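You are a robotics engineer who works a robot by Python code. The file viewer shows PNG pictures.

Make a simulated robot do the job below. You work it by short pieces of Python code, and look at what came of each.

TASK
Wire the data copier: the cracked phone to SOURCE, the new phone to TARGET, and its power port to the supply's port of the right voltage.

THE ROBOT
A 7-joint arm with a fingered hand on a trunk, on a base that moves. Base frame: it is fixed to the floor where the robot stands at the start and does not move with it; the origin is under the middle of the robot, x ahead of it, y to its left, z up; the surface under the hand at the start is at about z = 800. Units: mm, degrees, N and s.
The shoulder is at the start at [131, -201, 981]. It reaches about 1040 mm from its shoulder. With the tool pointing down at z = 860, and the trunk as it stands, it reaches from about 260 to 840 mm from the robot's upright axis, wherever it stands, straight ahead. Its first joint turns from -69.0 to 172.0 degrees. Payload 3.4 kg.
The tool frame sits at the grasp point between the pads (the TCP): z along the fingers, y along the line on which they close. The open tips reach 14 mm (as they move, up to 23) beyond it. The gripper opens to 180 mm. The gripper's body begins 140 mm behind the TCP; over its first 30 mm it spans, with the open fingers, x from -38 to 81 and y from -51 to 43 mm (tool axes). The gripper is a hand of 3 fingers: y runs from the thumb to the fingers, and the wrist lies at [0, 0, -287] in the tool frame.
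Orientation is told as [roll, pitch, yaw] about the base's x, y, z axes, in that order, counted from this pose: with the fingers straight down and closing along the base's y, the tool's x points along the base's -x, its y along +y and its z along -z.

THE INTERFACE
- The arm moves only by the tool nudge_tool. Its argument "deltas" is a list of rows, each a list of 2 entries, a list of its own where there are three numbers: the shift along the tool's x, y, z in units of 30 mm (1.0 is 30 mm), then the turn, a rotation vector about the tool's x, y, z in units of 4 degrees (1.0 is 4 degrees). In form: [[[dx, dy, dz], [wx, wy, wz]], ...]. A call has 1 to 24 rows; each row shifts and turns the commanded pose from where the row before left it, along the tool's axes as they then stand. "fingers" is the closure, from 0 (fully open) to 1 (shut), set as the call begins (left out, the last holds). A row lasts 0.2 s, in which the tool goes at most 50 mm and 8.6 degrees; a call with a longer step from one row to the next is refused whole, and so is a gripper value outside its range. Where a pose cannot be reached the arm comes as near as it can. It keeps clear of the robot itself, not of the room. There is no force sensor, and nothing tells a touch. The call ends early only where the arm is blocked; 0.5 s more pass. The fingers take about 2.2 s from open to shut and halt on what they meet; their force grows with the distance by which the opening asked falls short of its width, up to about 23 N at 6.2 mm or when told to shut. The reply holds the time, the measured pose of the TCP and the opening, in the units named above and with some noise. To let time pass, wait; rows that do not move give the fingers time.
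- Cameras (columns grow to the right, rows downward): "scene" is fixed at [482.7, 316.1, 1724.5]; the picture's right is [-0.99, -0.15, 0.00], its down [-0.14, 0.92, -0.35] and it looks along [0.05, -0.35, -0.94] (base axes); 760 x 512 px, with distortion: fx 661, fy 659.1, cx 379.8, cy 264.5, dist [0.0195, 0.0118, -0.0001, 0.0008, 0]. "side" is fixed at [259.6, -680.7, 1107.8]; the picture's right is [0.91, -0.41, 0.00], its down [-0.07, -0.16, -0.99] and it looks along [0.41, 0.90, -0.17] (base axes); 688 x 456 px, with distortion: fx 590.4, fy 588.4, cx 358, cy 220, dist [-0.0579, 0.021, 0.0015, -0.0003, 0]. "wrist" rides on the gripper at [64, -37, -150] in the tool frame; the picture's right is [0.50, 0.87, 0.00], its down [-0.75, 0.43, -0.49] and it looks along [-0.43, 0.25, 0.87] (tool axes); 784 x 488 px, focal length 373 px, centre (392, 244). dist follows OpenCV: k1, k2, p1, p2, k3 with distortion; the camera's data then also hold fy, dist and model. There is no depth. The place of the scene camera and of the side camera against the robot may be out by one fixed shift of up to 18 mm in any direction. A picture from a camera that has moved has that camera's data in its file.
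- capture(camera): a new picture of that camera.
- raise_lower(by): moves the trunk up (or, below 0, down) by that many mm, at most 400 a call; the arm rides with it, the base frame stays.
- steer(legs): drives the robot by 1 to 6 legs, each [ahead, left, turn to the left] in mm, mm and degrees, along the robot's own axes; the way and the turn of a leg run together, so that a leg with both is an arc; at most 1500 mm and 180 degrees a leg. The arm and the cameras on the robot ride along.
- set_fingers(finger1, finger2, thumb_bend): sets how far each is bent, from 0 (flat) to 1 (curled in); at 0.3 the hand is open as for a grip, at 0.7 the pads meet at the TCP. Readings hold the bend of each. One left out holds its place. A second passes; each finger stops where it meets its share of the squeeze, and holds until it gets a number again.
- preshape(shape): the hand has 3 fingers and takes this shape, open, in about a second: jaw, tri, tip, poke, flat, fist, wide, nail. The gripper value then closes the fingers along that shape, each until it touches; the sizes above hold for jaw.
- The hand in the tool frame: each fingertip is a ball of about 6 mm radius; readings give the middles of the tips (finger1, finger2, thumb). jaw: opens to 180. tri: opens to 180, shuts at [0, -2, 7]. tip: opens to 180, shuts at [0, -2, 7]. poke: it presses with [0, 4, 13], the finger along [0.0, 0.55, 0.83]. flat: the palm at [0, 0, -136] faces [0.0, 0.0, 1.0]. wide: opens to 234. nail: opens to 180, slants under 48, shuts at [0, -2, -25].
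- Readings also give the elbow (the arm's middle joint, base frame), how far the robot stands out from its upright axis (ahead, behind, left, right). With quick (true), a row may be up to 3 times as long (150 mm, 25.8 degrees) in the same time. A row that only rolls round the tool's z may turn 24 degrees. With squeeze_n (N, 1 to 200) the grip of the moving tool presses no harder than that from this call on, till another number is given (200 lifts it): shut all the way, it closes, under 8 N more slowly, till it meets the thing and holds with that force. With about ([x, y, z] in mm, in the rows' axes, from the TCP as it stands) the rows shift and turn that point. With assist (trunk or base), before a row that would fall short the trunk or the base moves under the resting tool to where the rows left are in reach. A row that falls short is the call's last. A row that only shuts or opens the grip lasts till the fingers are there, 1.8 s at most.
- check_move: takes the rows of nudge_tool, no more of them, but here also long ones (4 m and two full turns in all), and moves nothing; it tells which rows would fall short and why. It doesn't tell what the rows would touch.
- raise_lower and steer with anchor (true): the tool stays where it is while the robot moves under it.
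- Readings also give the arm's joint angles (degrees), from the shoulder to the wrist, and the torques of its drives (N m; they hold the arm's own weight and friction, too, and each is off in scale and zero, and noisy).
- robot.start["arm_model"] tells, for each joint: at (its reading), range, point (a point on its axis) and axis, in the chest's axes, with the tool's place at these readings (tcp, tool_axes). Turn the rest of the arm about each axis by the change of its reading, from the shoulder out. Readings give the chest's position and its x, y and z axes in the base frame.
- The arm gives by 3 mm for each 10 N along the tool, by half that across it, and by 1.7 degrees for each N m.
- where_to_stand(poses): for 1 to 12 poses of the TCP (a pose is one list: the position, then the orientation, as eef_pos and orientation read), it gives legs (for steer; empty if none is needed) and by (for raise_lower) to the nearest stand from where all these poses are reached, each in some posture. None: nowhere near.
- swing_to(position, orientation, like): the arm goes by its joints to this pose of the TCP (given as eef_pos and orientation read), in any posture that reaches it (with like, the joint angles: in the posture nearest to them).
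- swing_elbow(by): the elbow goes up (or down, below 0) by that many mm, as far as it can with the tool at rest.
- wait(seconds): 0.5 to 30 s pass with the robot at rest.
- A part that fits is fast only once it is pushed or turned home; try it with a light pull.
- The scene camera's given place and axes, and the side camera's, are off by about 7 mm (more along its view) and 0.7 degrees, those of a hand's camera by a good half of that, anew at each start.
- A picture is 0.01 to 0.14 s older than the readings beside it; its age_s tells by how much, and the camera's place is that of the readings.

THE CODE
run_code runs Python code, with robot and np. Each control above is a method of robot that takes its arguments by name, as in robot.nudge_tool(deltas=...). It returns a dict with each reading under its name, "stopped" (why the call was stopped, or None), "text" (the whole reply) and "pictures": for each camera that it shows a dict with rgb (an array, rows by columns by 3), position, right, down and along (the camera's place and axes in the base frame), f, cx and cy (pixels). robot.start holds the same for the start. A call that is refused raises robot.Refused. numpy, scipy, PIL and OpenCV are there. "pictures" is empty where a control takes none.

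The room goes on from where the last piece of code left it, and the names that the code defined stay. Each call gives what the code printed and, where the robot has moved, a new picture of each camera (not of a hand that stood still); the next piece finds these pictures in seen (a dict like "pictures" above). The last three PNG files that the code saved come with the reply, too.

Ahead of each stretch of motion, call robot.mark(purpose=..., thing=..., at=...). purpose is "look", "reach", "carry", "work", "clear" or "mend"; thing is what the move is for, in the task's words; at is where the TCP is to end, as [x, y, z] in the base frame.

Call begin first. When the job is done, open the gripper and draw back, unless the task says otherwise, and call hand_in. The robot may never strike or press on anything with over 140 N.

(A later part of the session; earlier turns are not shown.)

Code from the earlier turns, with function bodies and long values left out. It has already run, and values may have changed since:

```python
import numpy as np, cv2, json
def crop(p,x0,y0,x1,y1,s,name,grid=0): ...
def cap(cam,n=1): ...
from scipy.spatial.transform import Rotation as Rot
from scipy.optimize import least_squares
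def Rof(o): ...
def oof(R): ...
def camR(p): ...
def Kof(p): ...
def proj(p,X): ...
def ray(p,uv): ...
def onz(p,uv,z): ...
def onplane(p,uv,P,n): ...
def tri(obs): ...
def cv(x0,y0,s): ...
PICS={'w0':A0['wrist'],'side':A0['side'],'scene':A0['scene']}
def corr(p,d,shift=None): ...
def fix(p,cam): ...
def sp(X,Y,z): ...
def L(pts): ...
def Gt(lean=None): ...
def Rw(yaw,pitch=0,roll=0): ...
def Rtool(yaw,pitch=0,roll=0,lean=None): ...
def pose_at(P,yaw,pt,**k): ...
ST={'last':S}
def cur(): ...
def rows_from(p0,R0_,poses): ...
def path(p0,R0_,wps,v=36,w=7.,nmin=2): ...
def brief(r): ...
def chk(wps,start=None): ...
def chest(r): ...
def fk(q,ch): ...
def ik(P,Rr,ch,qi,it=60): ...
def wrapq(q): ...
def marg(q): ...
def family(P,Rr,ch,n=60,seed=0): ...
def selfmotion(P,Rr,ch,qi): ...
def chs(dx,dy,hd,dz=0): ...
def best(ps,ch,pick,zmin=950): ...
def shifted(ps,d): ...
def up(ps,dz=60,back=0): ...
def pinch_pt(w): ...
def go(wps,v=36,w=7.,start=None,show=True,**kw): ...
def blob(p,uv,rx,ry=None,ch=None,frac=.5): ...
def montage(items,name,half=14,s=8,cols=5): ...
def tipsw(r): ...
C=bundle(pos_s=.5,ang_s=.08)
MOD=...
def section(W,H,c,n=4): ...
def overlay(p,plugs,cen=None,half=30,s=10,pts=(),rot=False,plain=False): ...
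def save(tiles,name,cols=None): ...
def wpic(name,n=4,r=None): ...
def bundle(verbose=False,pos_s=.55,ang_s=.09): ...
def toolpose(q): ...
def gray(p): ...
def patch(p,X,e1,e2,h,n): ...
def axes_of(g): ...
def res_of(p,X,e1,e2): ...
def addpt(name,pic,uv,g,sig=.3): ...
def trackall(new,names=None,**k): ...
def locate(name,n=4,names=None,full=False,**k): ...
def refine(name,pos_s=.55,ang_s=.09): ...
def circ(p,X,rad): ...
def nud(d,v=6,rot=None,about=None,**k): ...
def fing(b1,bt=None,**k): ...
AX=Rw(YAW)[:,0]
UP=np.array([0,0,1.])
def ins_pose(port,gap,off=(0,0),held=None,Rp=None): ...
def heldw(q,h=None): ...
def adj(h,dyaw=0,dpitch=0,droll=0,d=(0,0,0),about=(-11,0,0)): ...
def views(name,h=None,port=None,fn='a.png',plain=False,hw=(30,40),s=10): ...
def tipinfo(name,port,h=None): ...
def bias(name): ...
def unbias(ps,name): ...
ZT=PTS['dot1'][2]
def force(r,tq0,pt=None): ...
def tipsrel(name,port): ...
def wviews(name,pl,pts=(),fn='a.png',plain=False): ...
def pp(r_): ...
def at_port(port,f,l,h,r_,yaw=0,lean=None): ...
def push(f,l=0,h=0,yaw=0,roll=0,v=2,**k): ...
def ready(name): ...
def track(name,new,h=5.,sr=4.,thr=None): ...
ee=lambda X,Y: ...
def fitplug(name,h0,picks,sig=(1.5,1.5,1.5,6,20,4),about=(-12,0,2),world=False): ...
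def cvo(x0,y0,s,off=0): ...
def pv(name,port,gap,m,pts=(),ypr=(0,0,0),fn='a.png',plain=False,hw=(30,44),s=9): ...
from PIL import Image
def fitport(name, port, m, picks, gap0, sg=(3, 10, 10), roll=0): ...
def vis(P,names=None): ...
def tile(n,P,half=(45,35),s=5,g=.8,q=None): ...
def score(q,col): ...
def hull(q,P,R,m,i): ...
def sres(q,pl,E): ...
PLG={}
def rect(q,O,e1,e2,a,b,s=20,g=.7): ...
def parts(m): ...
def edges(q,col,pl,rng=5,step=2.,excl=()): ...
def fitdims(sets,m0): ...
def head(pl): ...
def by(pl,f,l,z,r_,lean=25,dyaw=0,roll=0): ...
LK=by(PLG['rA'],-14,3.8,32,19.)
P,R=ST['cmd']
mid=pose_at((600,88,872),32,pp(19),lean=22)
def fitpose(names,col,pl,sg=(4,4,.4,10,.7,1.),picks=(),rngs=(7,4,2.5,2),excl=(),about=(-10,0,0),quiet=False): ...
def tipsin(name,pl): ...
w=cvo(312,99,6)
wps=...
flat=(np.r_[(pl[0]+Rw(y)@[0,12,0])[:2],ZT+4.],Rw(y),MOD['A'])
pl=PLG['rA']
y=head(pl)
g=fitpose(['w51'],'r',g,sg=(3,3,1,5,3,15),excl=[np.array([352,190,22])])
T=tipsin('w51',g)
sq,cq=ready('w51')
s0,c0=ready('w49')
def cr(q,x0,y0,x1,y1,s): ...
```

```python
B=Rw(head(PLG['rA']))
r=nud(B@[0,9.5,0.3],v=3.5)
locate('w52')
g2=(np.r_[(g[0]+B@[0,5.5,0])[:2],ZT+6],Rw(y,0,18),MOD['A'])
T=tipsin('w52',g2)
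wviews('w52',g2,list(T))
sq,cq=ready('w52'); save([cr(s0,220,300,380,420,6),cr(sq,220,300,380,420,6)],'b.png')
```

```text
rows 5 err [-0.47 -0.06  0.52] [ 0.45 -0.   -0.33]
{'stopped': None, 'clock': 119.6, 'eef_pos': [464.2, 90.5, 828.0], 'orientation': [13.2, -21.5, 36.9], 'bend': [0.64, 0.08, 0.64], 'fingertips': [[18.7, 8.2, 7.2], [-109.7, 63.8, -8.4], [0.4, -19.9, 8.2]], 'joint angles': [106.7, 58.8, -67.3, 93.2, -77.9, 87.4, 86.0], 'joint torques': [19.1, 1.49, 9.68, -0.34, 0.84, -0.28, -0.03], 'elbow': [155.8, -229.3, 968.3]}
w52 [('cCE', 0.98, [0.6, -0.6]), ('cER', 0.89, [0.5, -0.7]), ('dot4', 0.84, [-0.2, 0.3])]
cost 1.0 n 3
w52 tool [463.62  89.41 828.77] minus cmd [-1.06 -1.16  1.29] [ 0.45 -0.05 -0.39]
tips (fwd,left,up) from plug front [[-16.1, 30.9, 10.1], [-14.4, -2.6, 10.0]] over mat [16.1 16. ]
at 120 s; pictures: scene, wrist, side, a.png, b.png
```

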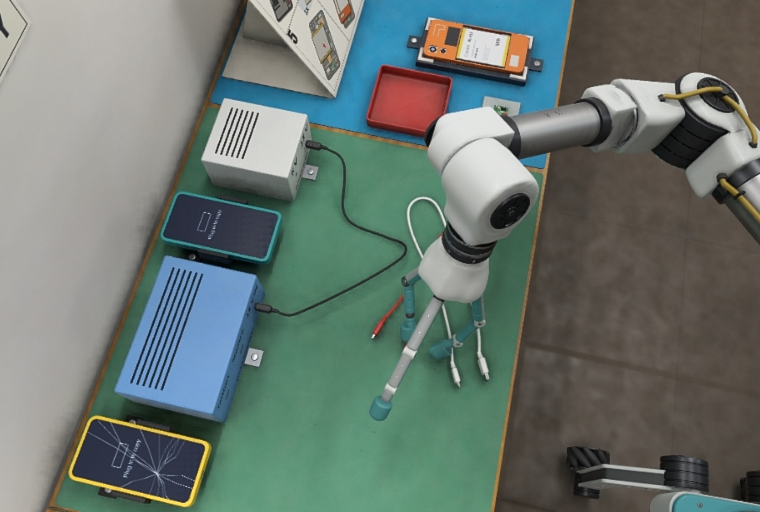

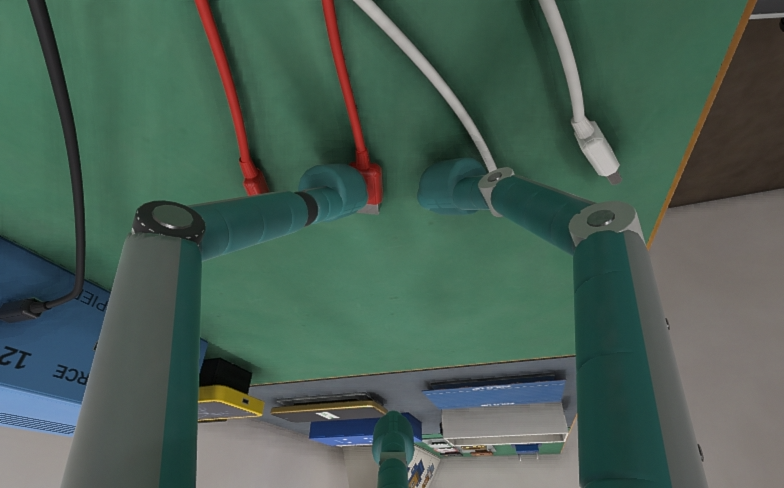

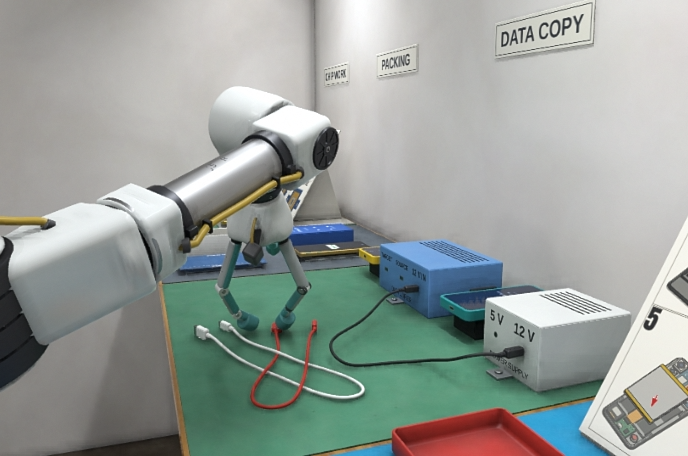

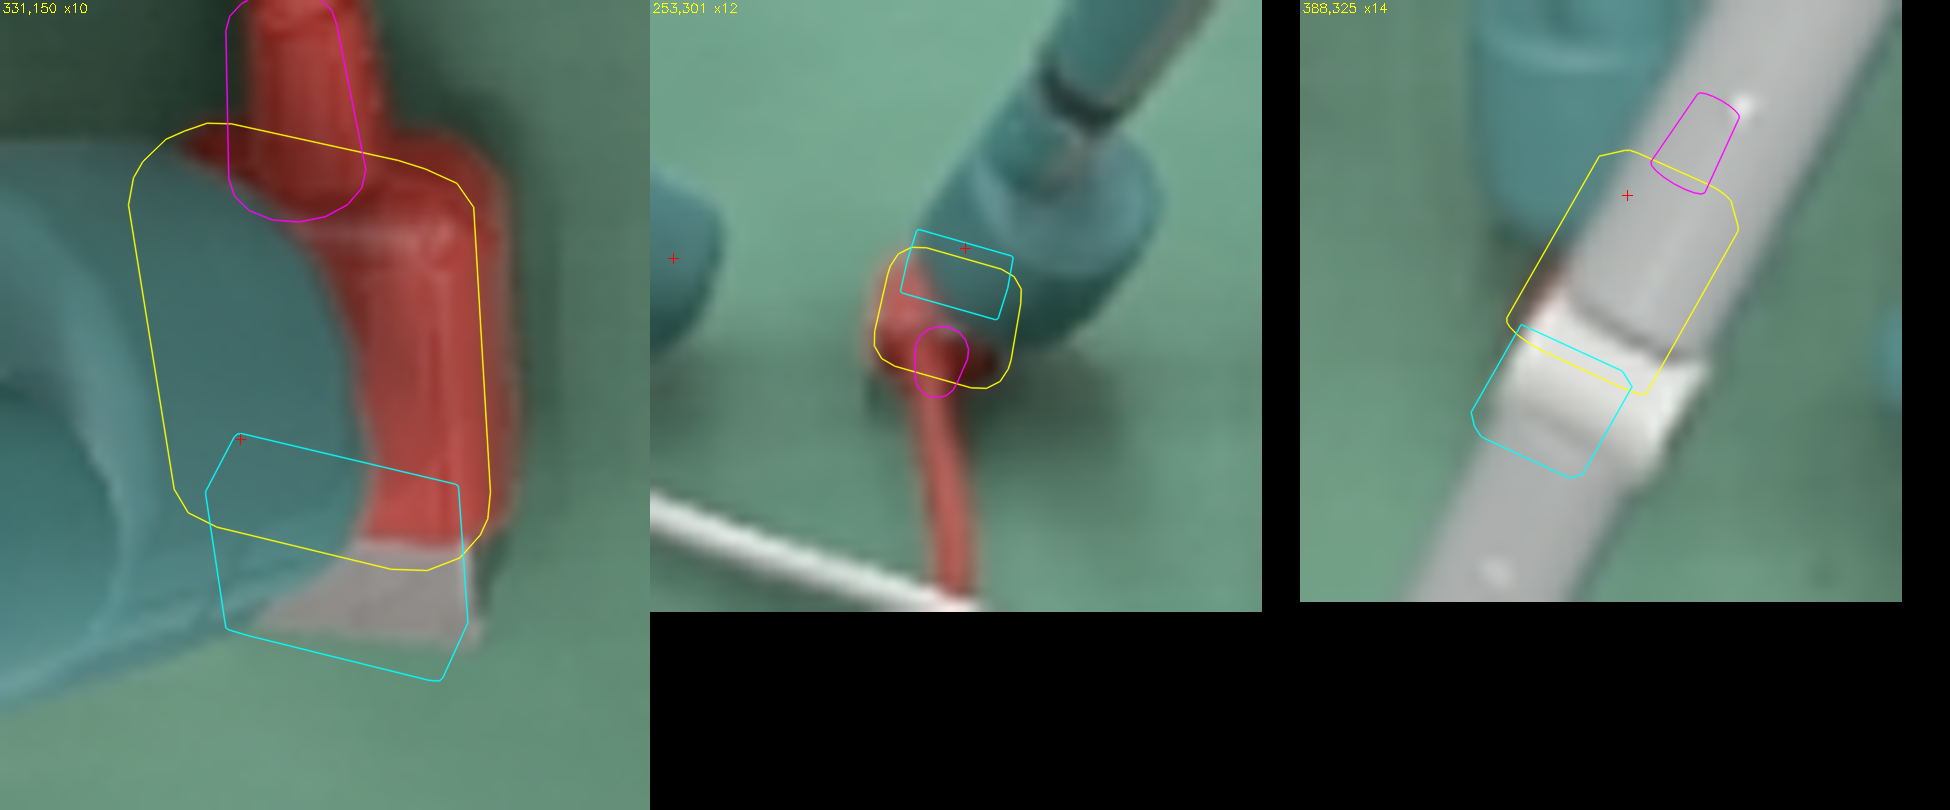

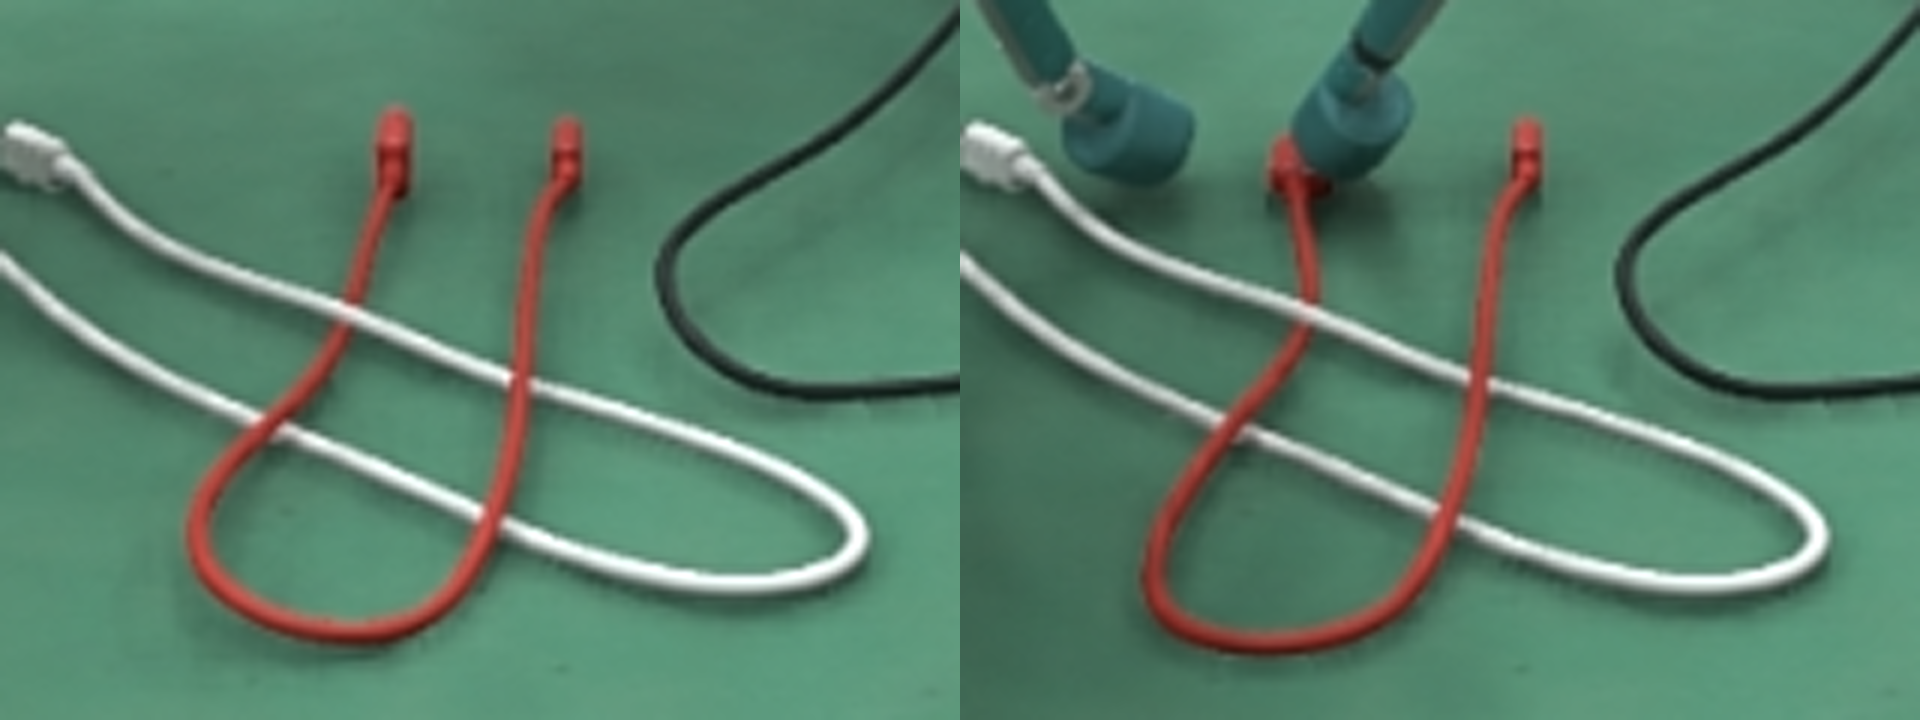

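```python
w=cvo(331,150,10); sd=cvo(253,301,12,650)
g3=(np.r_[(g[0]+B@[-0.5,7,0])[:2],ZT+4.5],Rw(y,0,6),MOD['A'])
g3=fitpose(['w52'],'r',g3,sg=(3,3,1,5,3,10),excl=[np.array([348,192,22]),np.array([345,175,14])],picks=[('w52',(10.2,6,2.25),w(475,645),.7),('w52',(10.2,-3,2.25),w(None,632),.7),('w52',(0,2,4),w(None,541),.5),('w52',(0,6,4),w(None,545),.7)])
T=tipsin('w52',g3)
wviews('w52',g3,list(T))
p=cap('wrist',6); print(np.abs(p['rgb'].astype(int)-C['w52']['rgb'])[150:220,350:390].mean())
save([overlay(C['w52'],[g3],half=(30,36),s=12,plain=True),overlay(sq,[g3],half=(18,18),s=24,plain=True)],'b.png')
```

```text
dx [ 0.77 -0.42  0.23 -0.32  0.62  0.58] P [479.14  92.91 805.62] ypr [69.51  0.62  6.58] n [23] rms [0.22] picks [-0.1  0.4  0.2 -0.8 -0.2] sd [0.99 0.18 0.96 0.81 1.22 3.57]
tips (fwd,left,up) from plug front [[-16.6, 29.8, 11.5], [-14.6, -3.7, 11.4]] over mat [16.1 16. ]
1.6065476190476191
at 120 s; pictures: a.png, b.png
```

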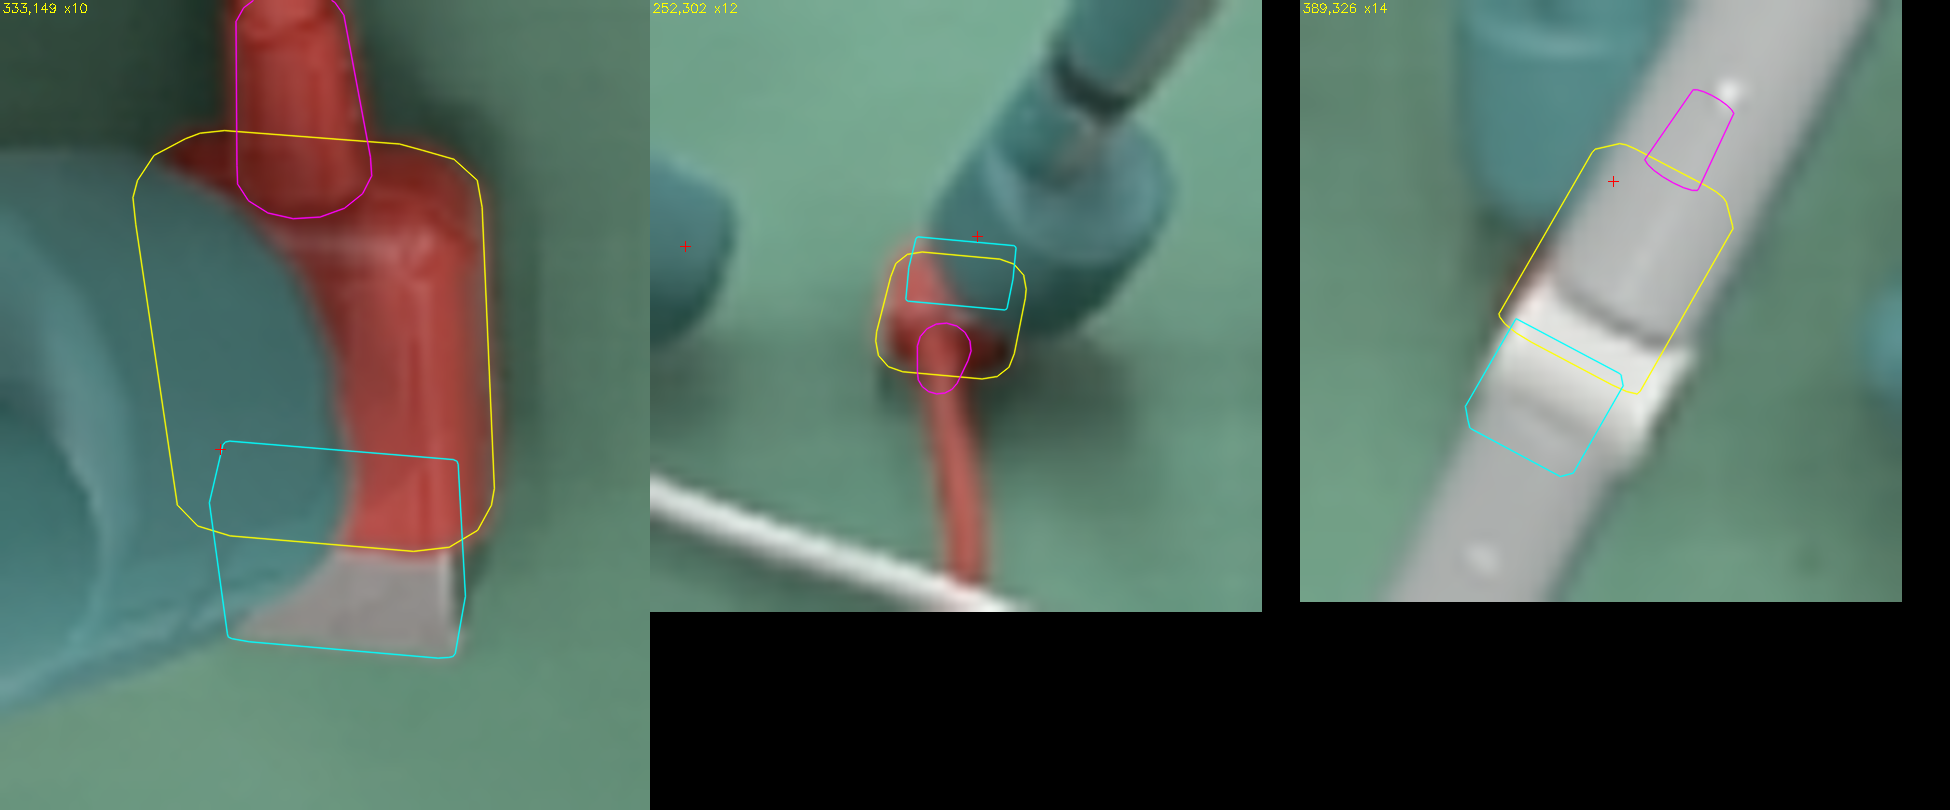

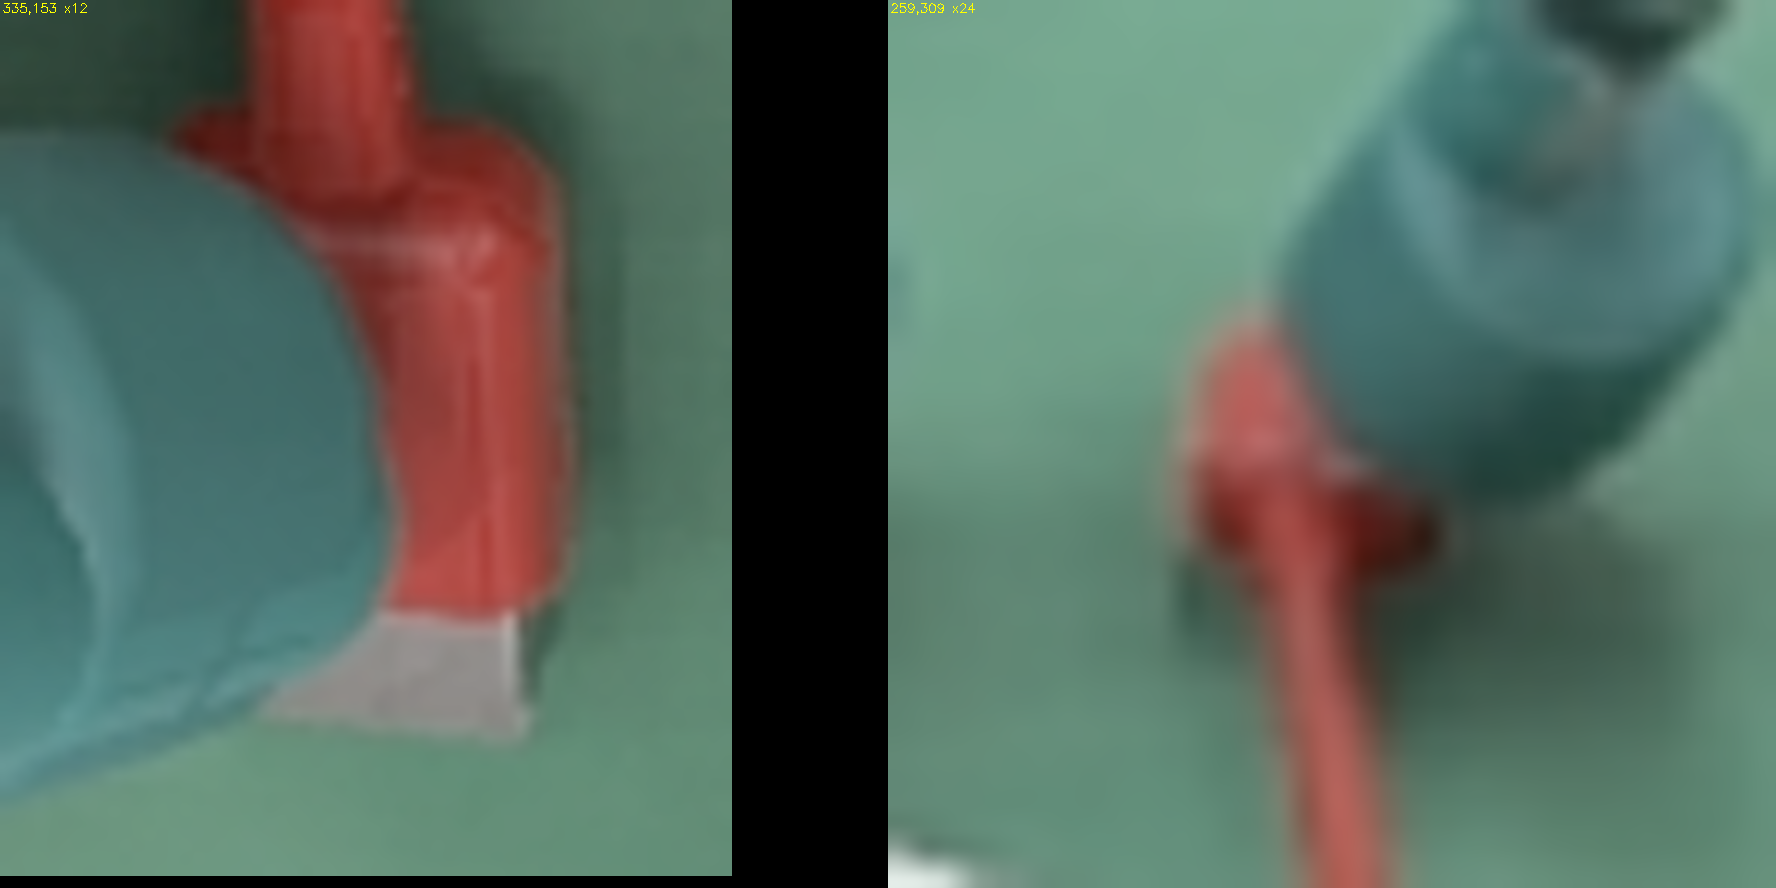

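```python
T=tipsin('w52',g3); c=T.mean(0); d0=(c-g3[0])@B; z0=c[2]-ZT
P,R=ST['cmd']
def rel(f,l,z): return (P+B@np.array([f-d0[0],l-d0[1],z-z0]),R)
wps=[rel(-16,7.5,15.2),rel(-16.3,3.2,12.),rel(-16.5,0.6,8.8),rel(-16.5,0.5,6.3)]
robot.mark(purpose='reach',thing='red data cable, big plug',at=wps[-1][0].tolist())
tq0=np.array(ST['last']['joint torques'])
r=go(wps,v=3.5,w=3); print(force(r,tq0))
locate('w53')
T=tipsin('w53',g3)
wviews('w53',g3,list(T))
```

```text
tips (fwd,left,up) from plug front [[-16.6, 29.8, 11.5], [-14.6, -3.7, 11.4]] over mat [16.1 16. ]
rows 8 err [-1.79  0.41  0.17] [ 0.33  0.16 -0.33]
{'stopped': None, 'clock': 121.9, 'eef_pos': [474.4, 85.7, 817.9], 'orientation': [13.2, -21.3, 36.9], 'bend': [0.64, 0.08, 0.62], 'fingertips': [[17.1, 9.0, 7.3], [-109.7, 63.8, -8.4], [-0.1, -19.7, 4.7]], 'joint angles': [106.3, 58.3, -68.9, 91.2, -78.1, 86.2, 84.1], 'joint torques': [18.63, 1.52, 8.78, -0.28, 0.73, -0.18, 0.01], 'elbow': [160.8, -227.8, 969.7]}
[-0.06  0.31 -1.47]
w53 [('dot4', 0.83, [-0.3, 0.0])]
cost 0.1 n 1
w53 tool [473.92  85.15 818.6 ] minus cmd [-2.27 -0.14  0.87] [ 0.31  0.18 -0.34]
tips (fwd,left,up) from plug front [[-15.4, 18.6, 2.1], [-16.0, -14.9, 4.6]] over mat [6.7 9.2]
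at 122 s; pictures: scene, wrist, side, a.png
```

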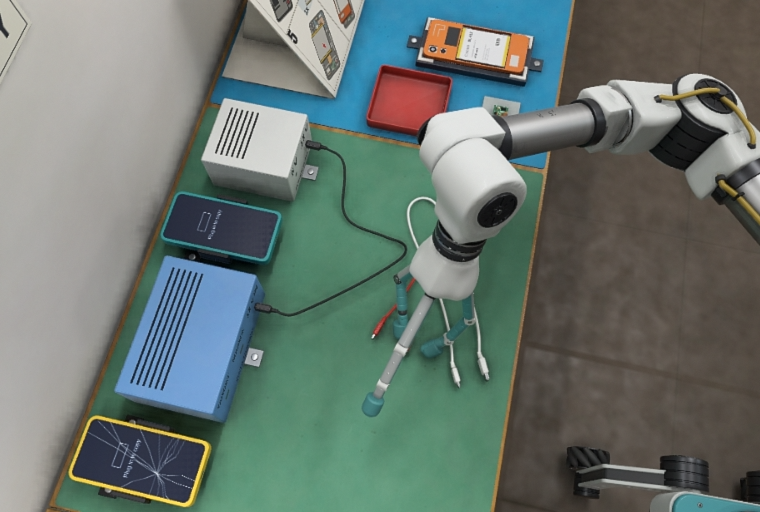

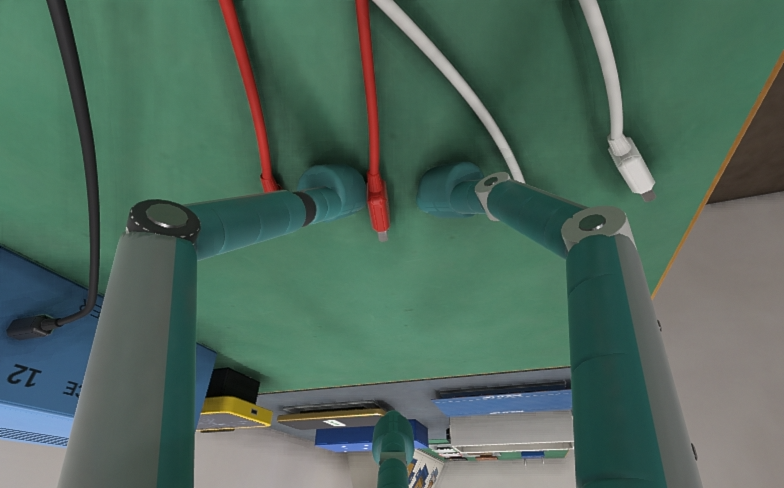

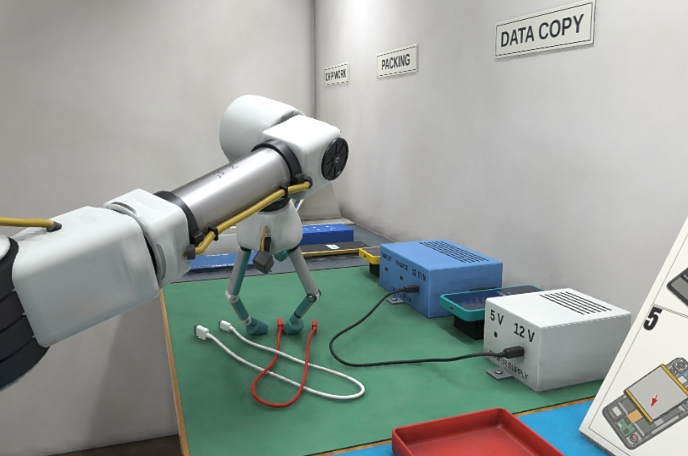

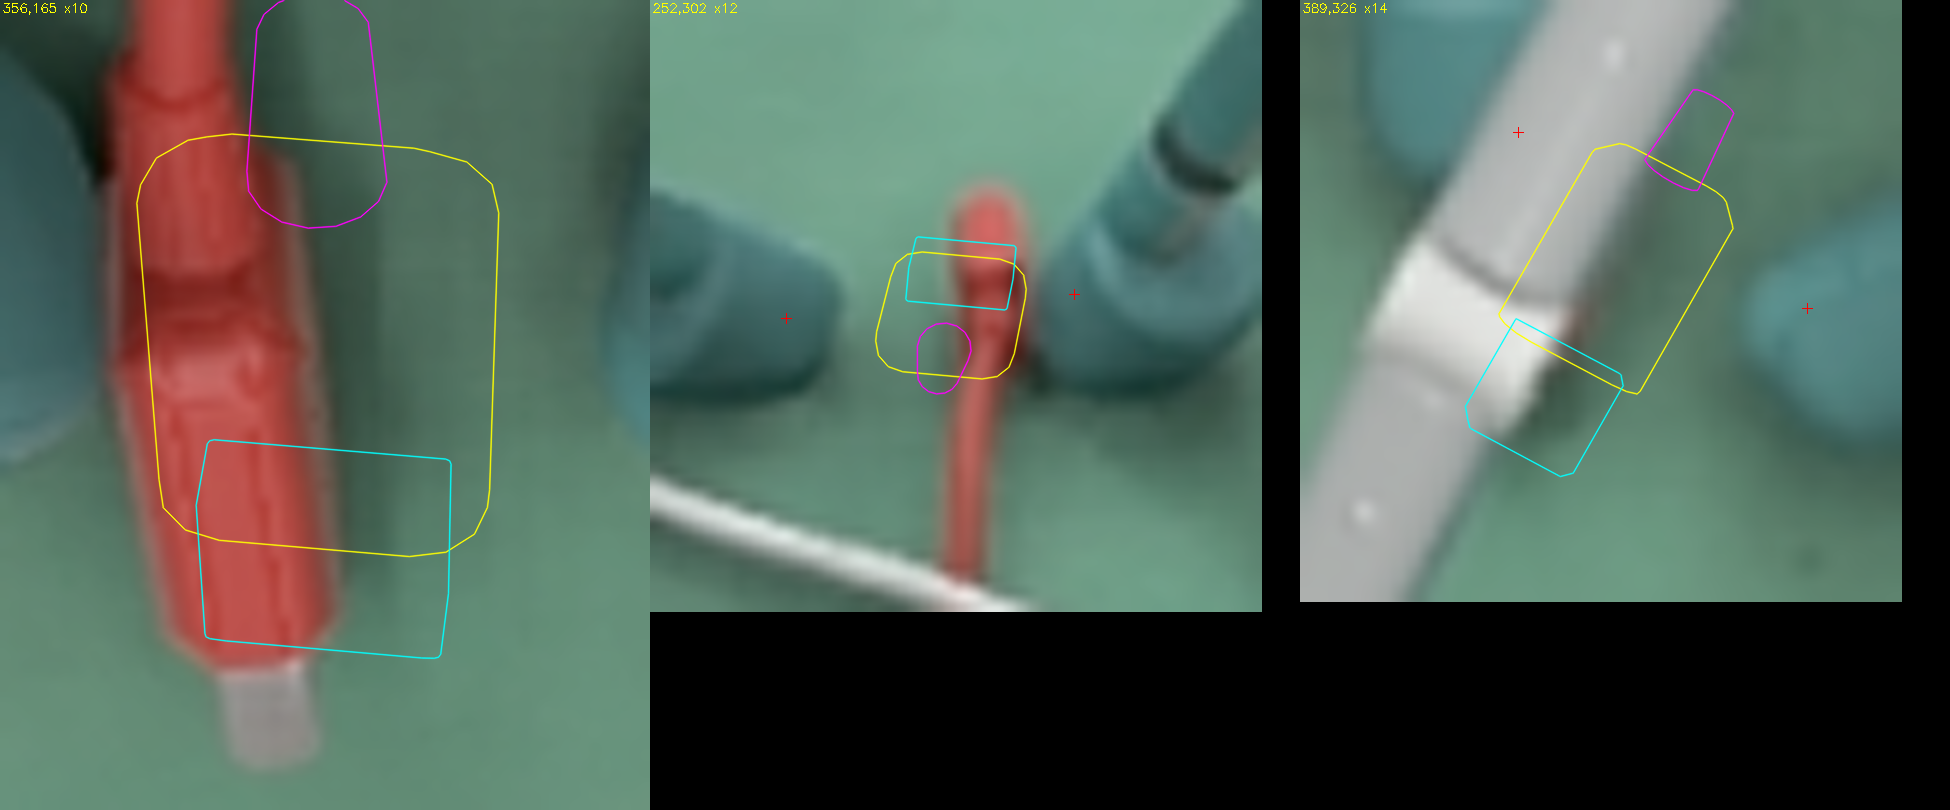

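```python
def cr(q,x0,y0,x1,y1,s,g=.75): return cv2.resize((255*(q['rgb'][y0:y1,x0:x1]/255.)**g).astype(np.uint8),None,fx=s,fy=s,interpolation=cv2.INTER_CUBIC)
save([cr(C[n],280,145,520,245,7) for n in ['w50','w52','w53']],'a.png',1)
t=[]
for n in ['w50','w51','w52','w53']:
    sq,cq=ready(n); P,R=toolpose(C[n]); T=P+PICS[n]['tips'][[0,2]]@R.T; c=proj(sq,T.mean(0))[0].round().astype(int)
    im=cr(sq,c[0]-48,c[1]-42,c[0]+48,c[1]+16,9)
    for X in T:
        u=(proj(sq,X)[0]-[c[0]-48,c[1]-42]+.5)*9; rad=6*590/np.linalg.norm(X-sq['position'])*9; cv2.circle(im,tuple(int(a) for a in u),int(rad),(255,0,0),1)
        u=(proj(sq,np.r_[X[:2],ZT])[0]-[c[0]-48,c[1]-42]+.5)*9; cv2.drawMarker(im,tuple(int(a) for a in u),(255,255,0),0,9,1)
    t.append(im)
save(t,'b.png',2)
print(robot.start.keys()); print(robot.start['text'][:3000])
```

```text
dict_keys(['stopped', 'text', 'clock', 'eef_pos', 'orientation', 'grip_width', 'shape', 'bend', 'fingertips', 'joint angles', 'joint torques', 'elbow', 'trunk travel left (down, up)', 'robot x, y, heading', 'stands out', 'chest position', 'chest axes', 'pictures', 'arm_model'])
clock: 0.0
eef_pos: [383.3, -223.4, 1043.4]
orientation: [-0.1, 0.0, 0.1]
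grip_width: 179.9
shape: jaw
bend: [0.3, 0.3, 0.3]
fingertips: [[82.8, 48.0, 7.1], [-83.6, 48.4, 6.8], [0.5, -95.4, 6.7]]
joint angles: [167.1, 58.6, -97.3, 111.6, -46.7, 115.0, 151.0]
joint torques: [10.9, -9.33, 5.94, -5.87, 0.61, 0.1, -0.03]
elbow: [264.3, -514.0, 1165.1]
trunk travel left (down, up): [-94.0, 448.0]
robot x, y, heading: [0.5, 2.9, 0.1]
stands out: [496.0, 256.0, 238.0, 593.0]
chest position: [116.1, -5.5, 988.1]
chest axes: [[0.9255, 0.0018, -0.3787], [0.0, 1.0, 0.0048], [0.3787, -0.0044, 0.9255]]
at 122 s; pictures: b.png
```

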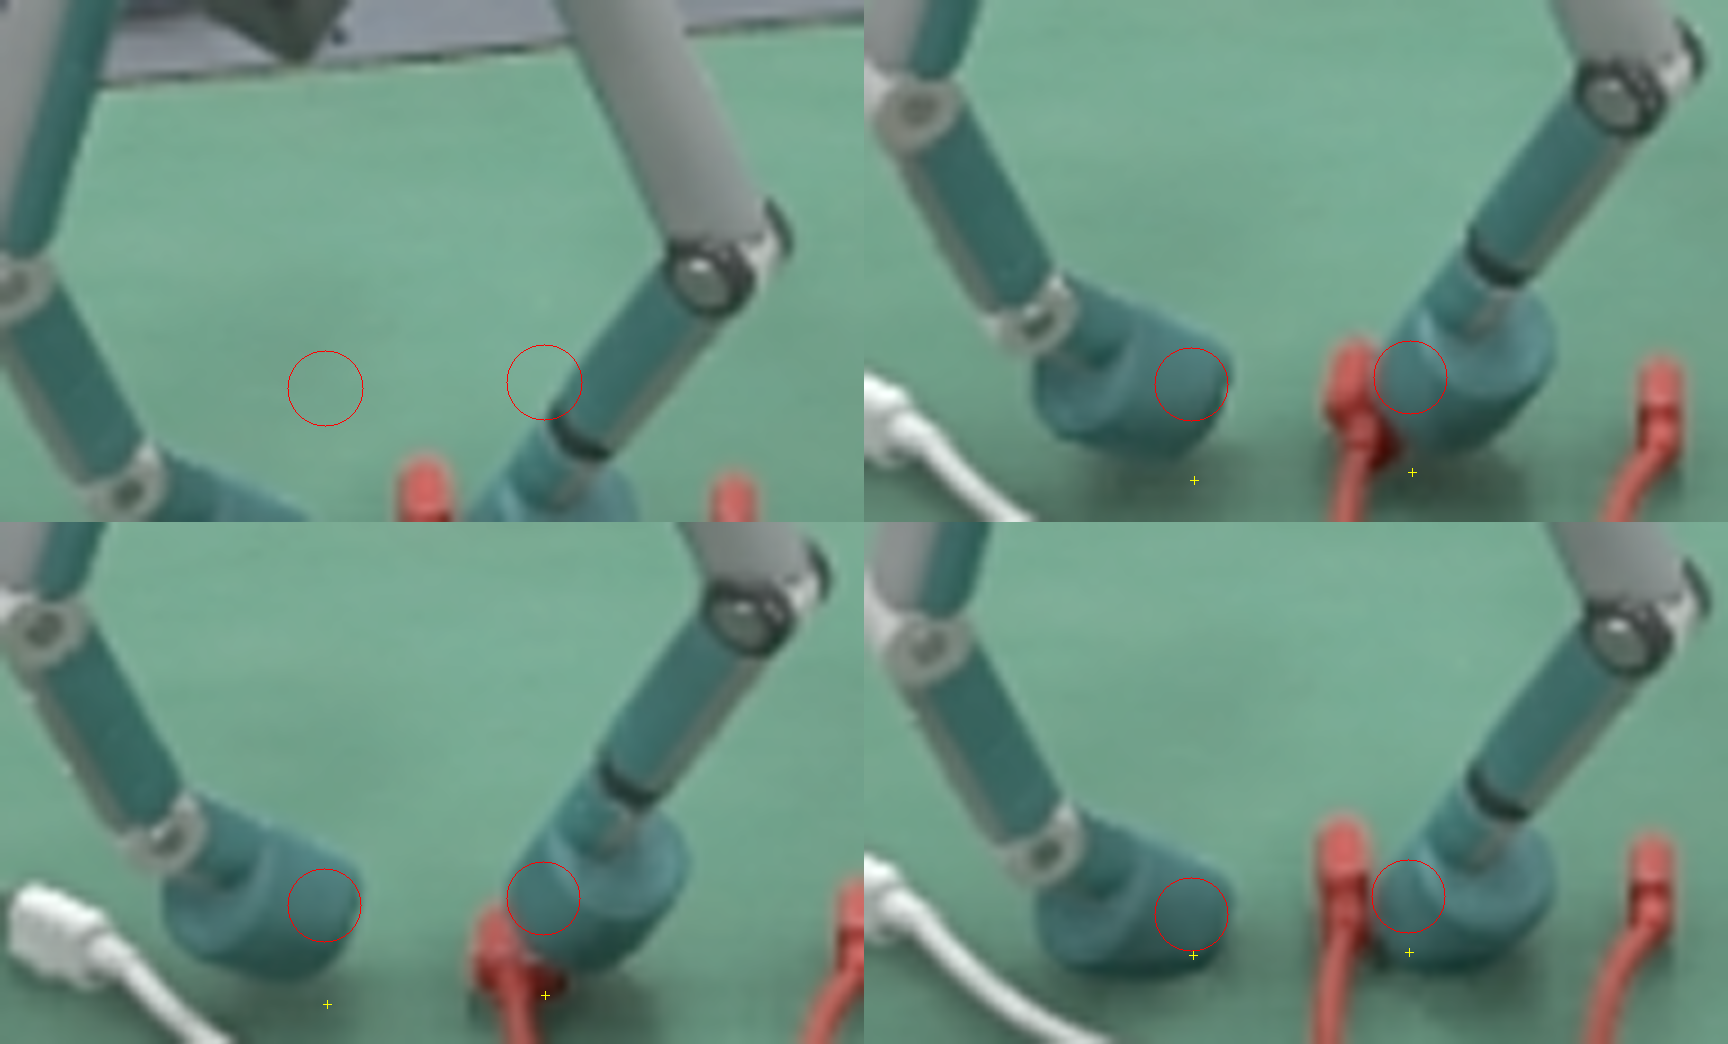

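```python
save([cr(C[n],285,150,515,230,7) for n in ['w50','w52','w53']],'a.png',1)
a=C['w52']['rgb'].astype(float); b=C['w53']['rgb'].astype(float)
im=np.dstack([a.mean(2),b.mean(2),b.mean(2)]); im=(255*(im/255)**.7).astype(np.uint8)
Image.fromarray(cv2.resize(im[130:330,100:680],None,fx=3,fy=3,interpolation=cv2.INTER_CUBIC)).save('b.png')
p0=robot.start['pictures']; Image.fromarray(np.hstack([cv2.resize(p0['wrist']['rgb'],None,fx=1.2,fy=1.2)[:547],cv2.resize(p0['side']['rgb'],None,fx=1.2,fy=1.2)[:547]])).save('c.png')
```

```text
at 122 s; pictures: a.png, b.png, c.png
```

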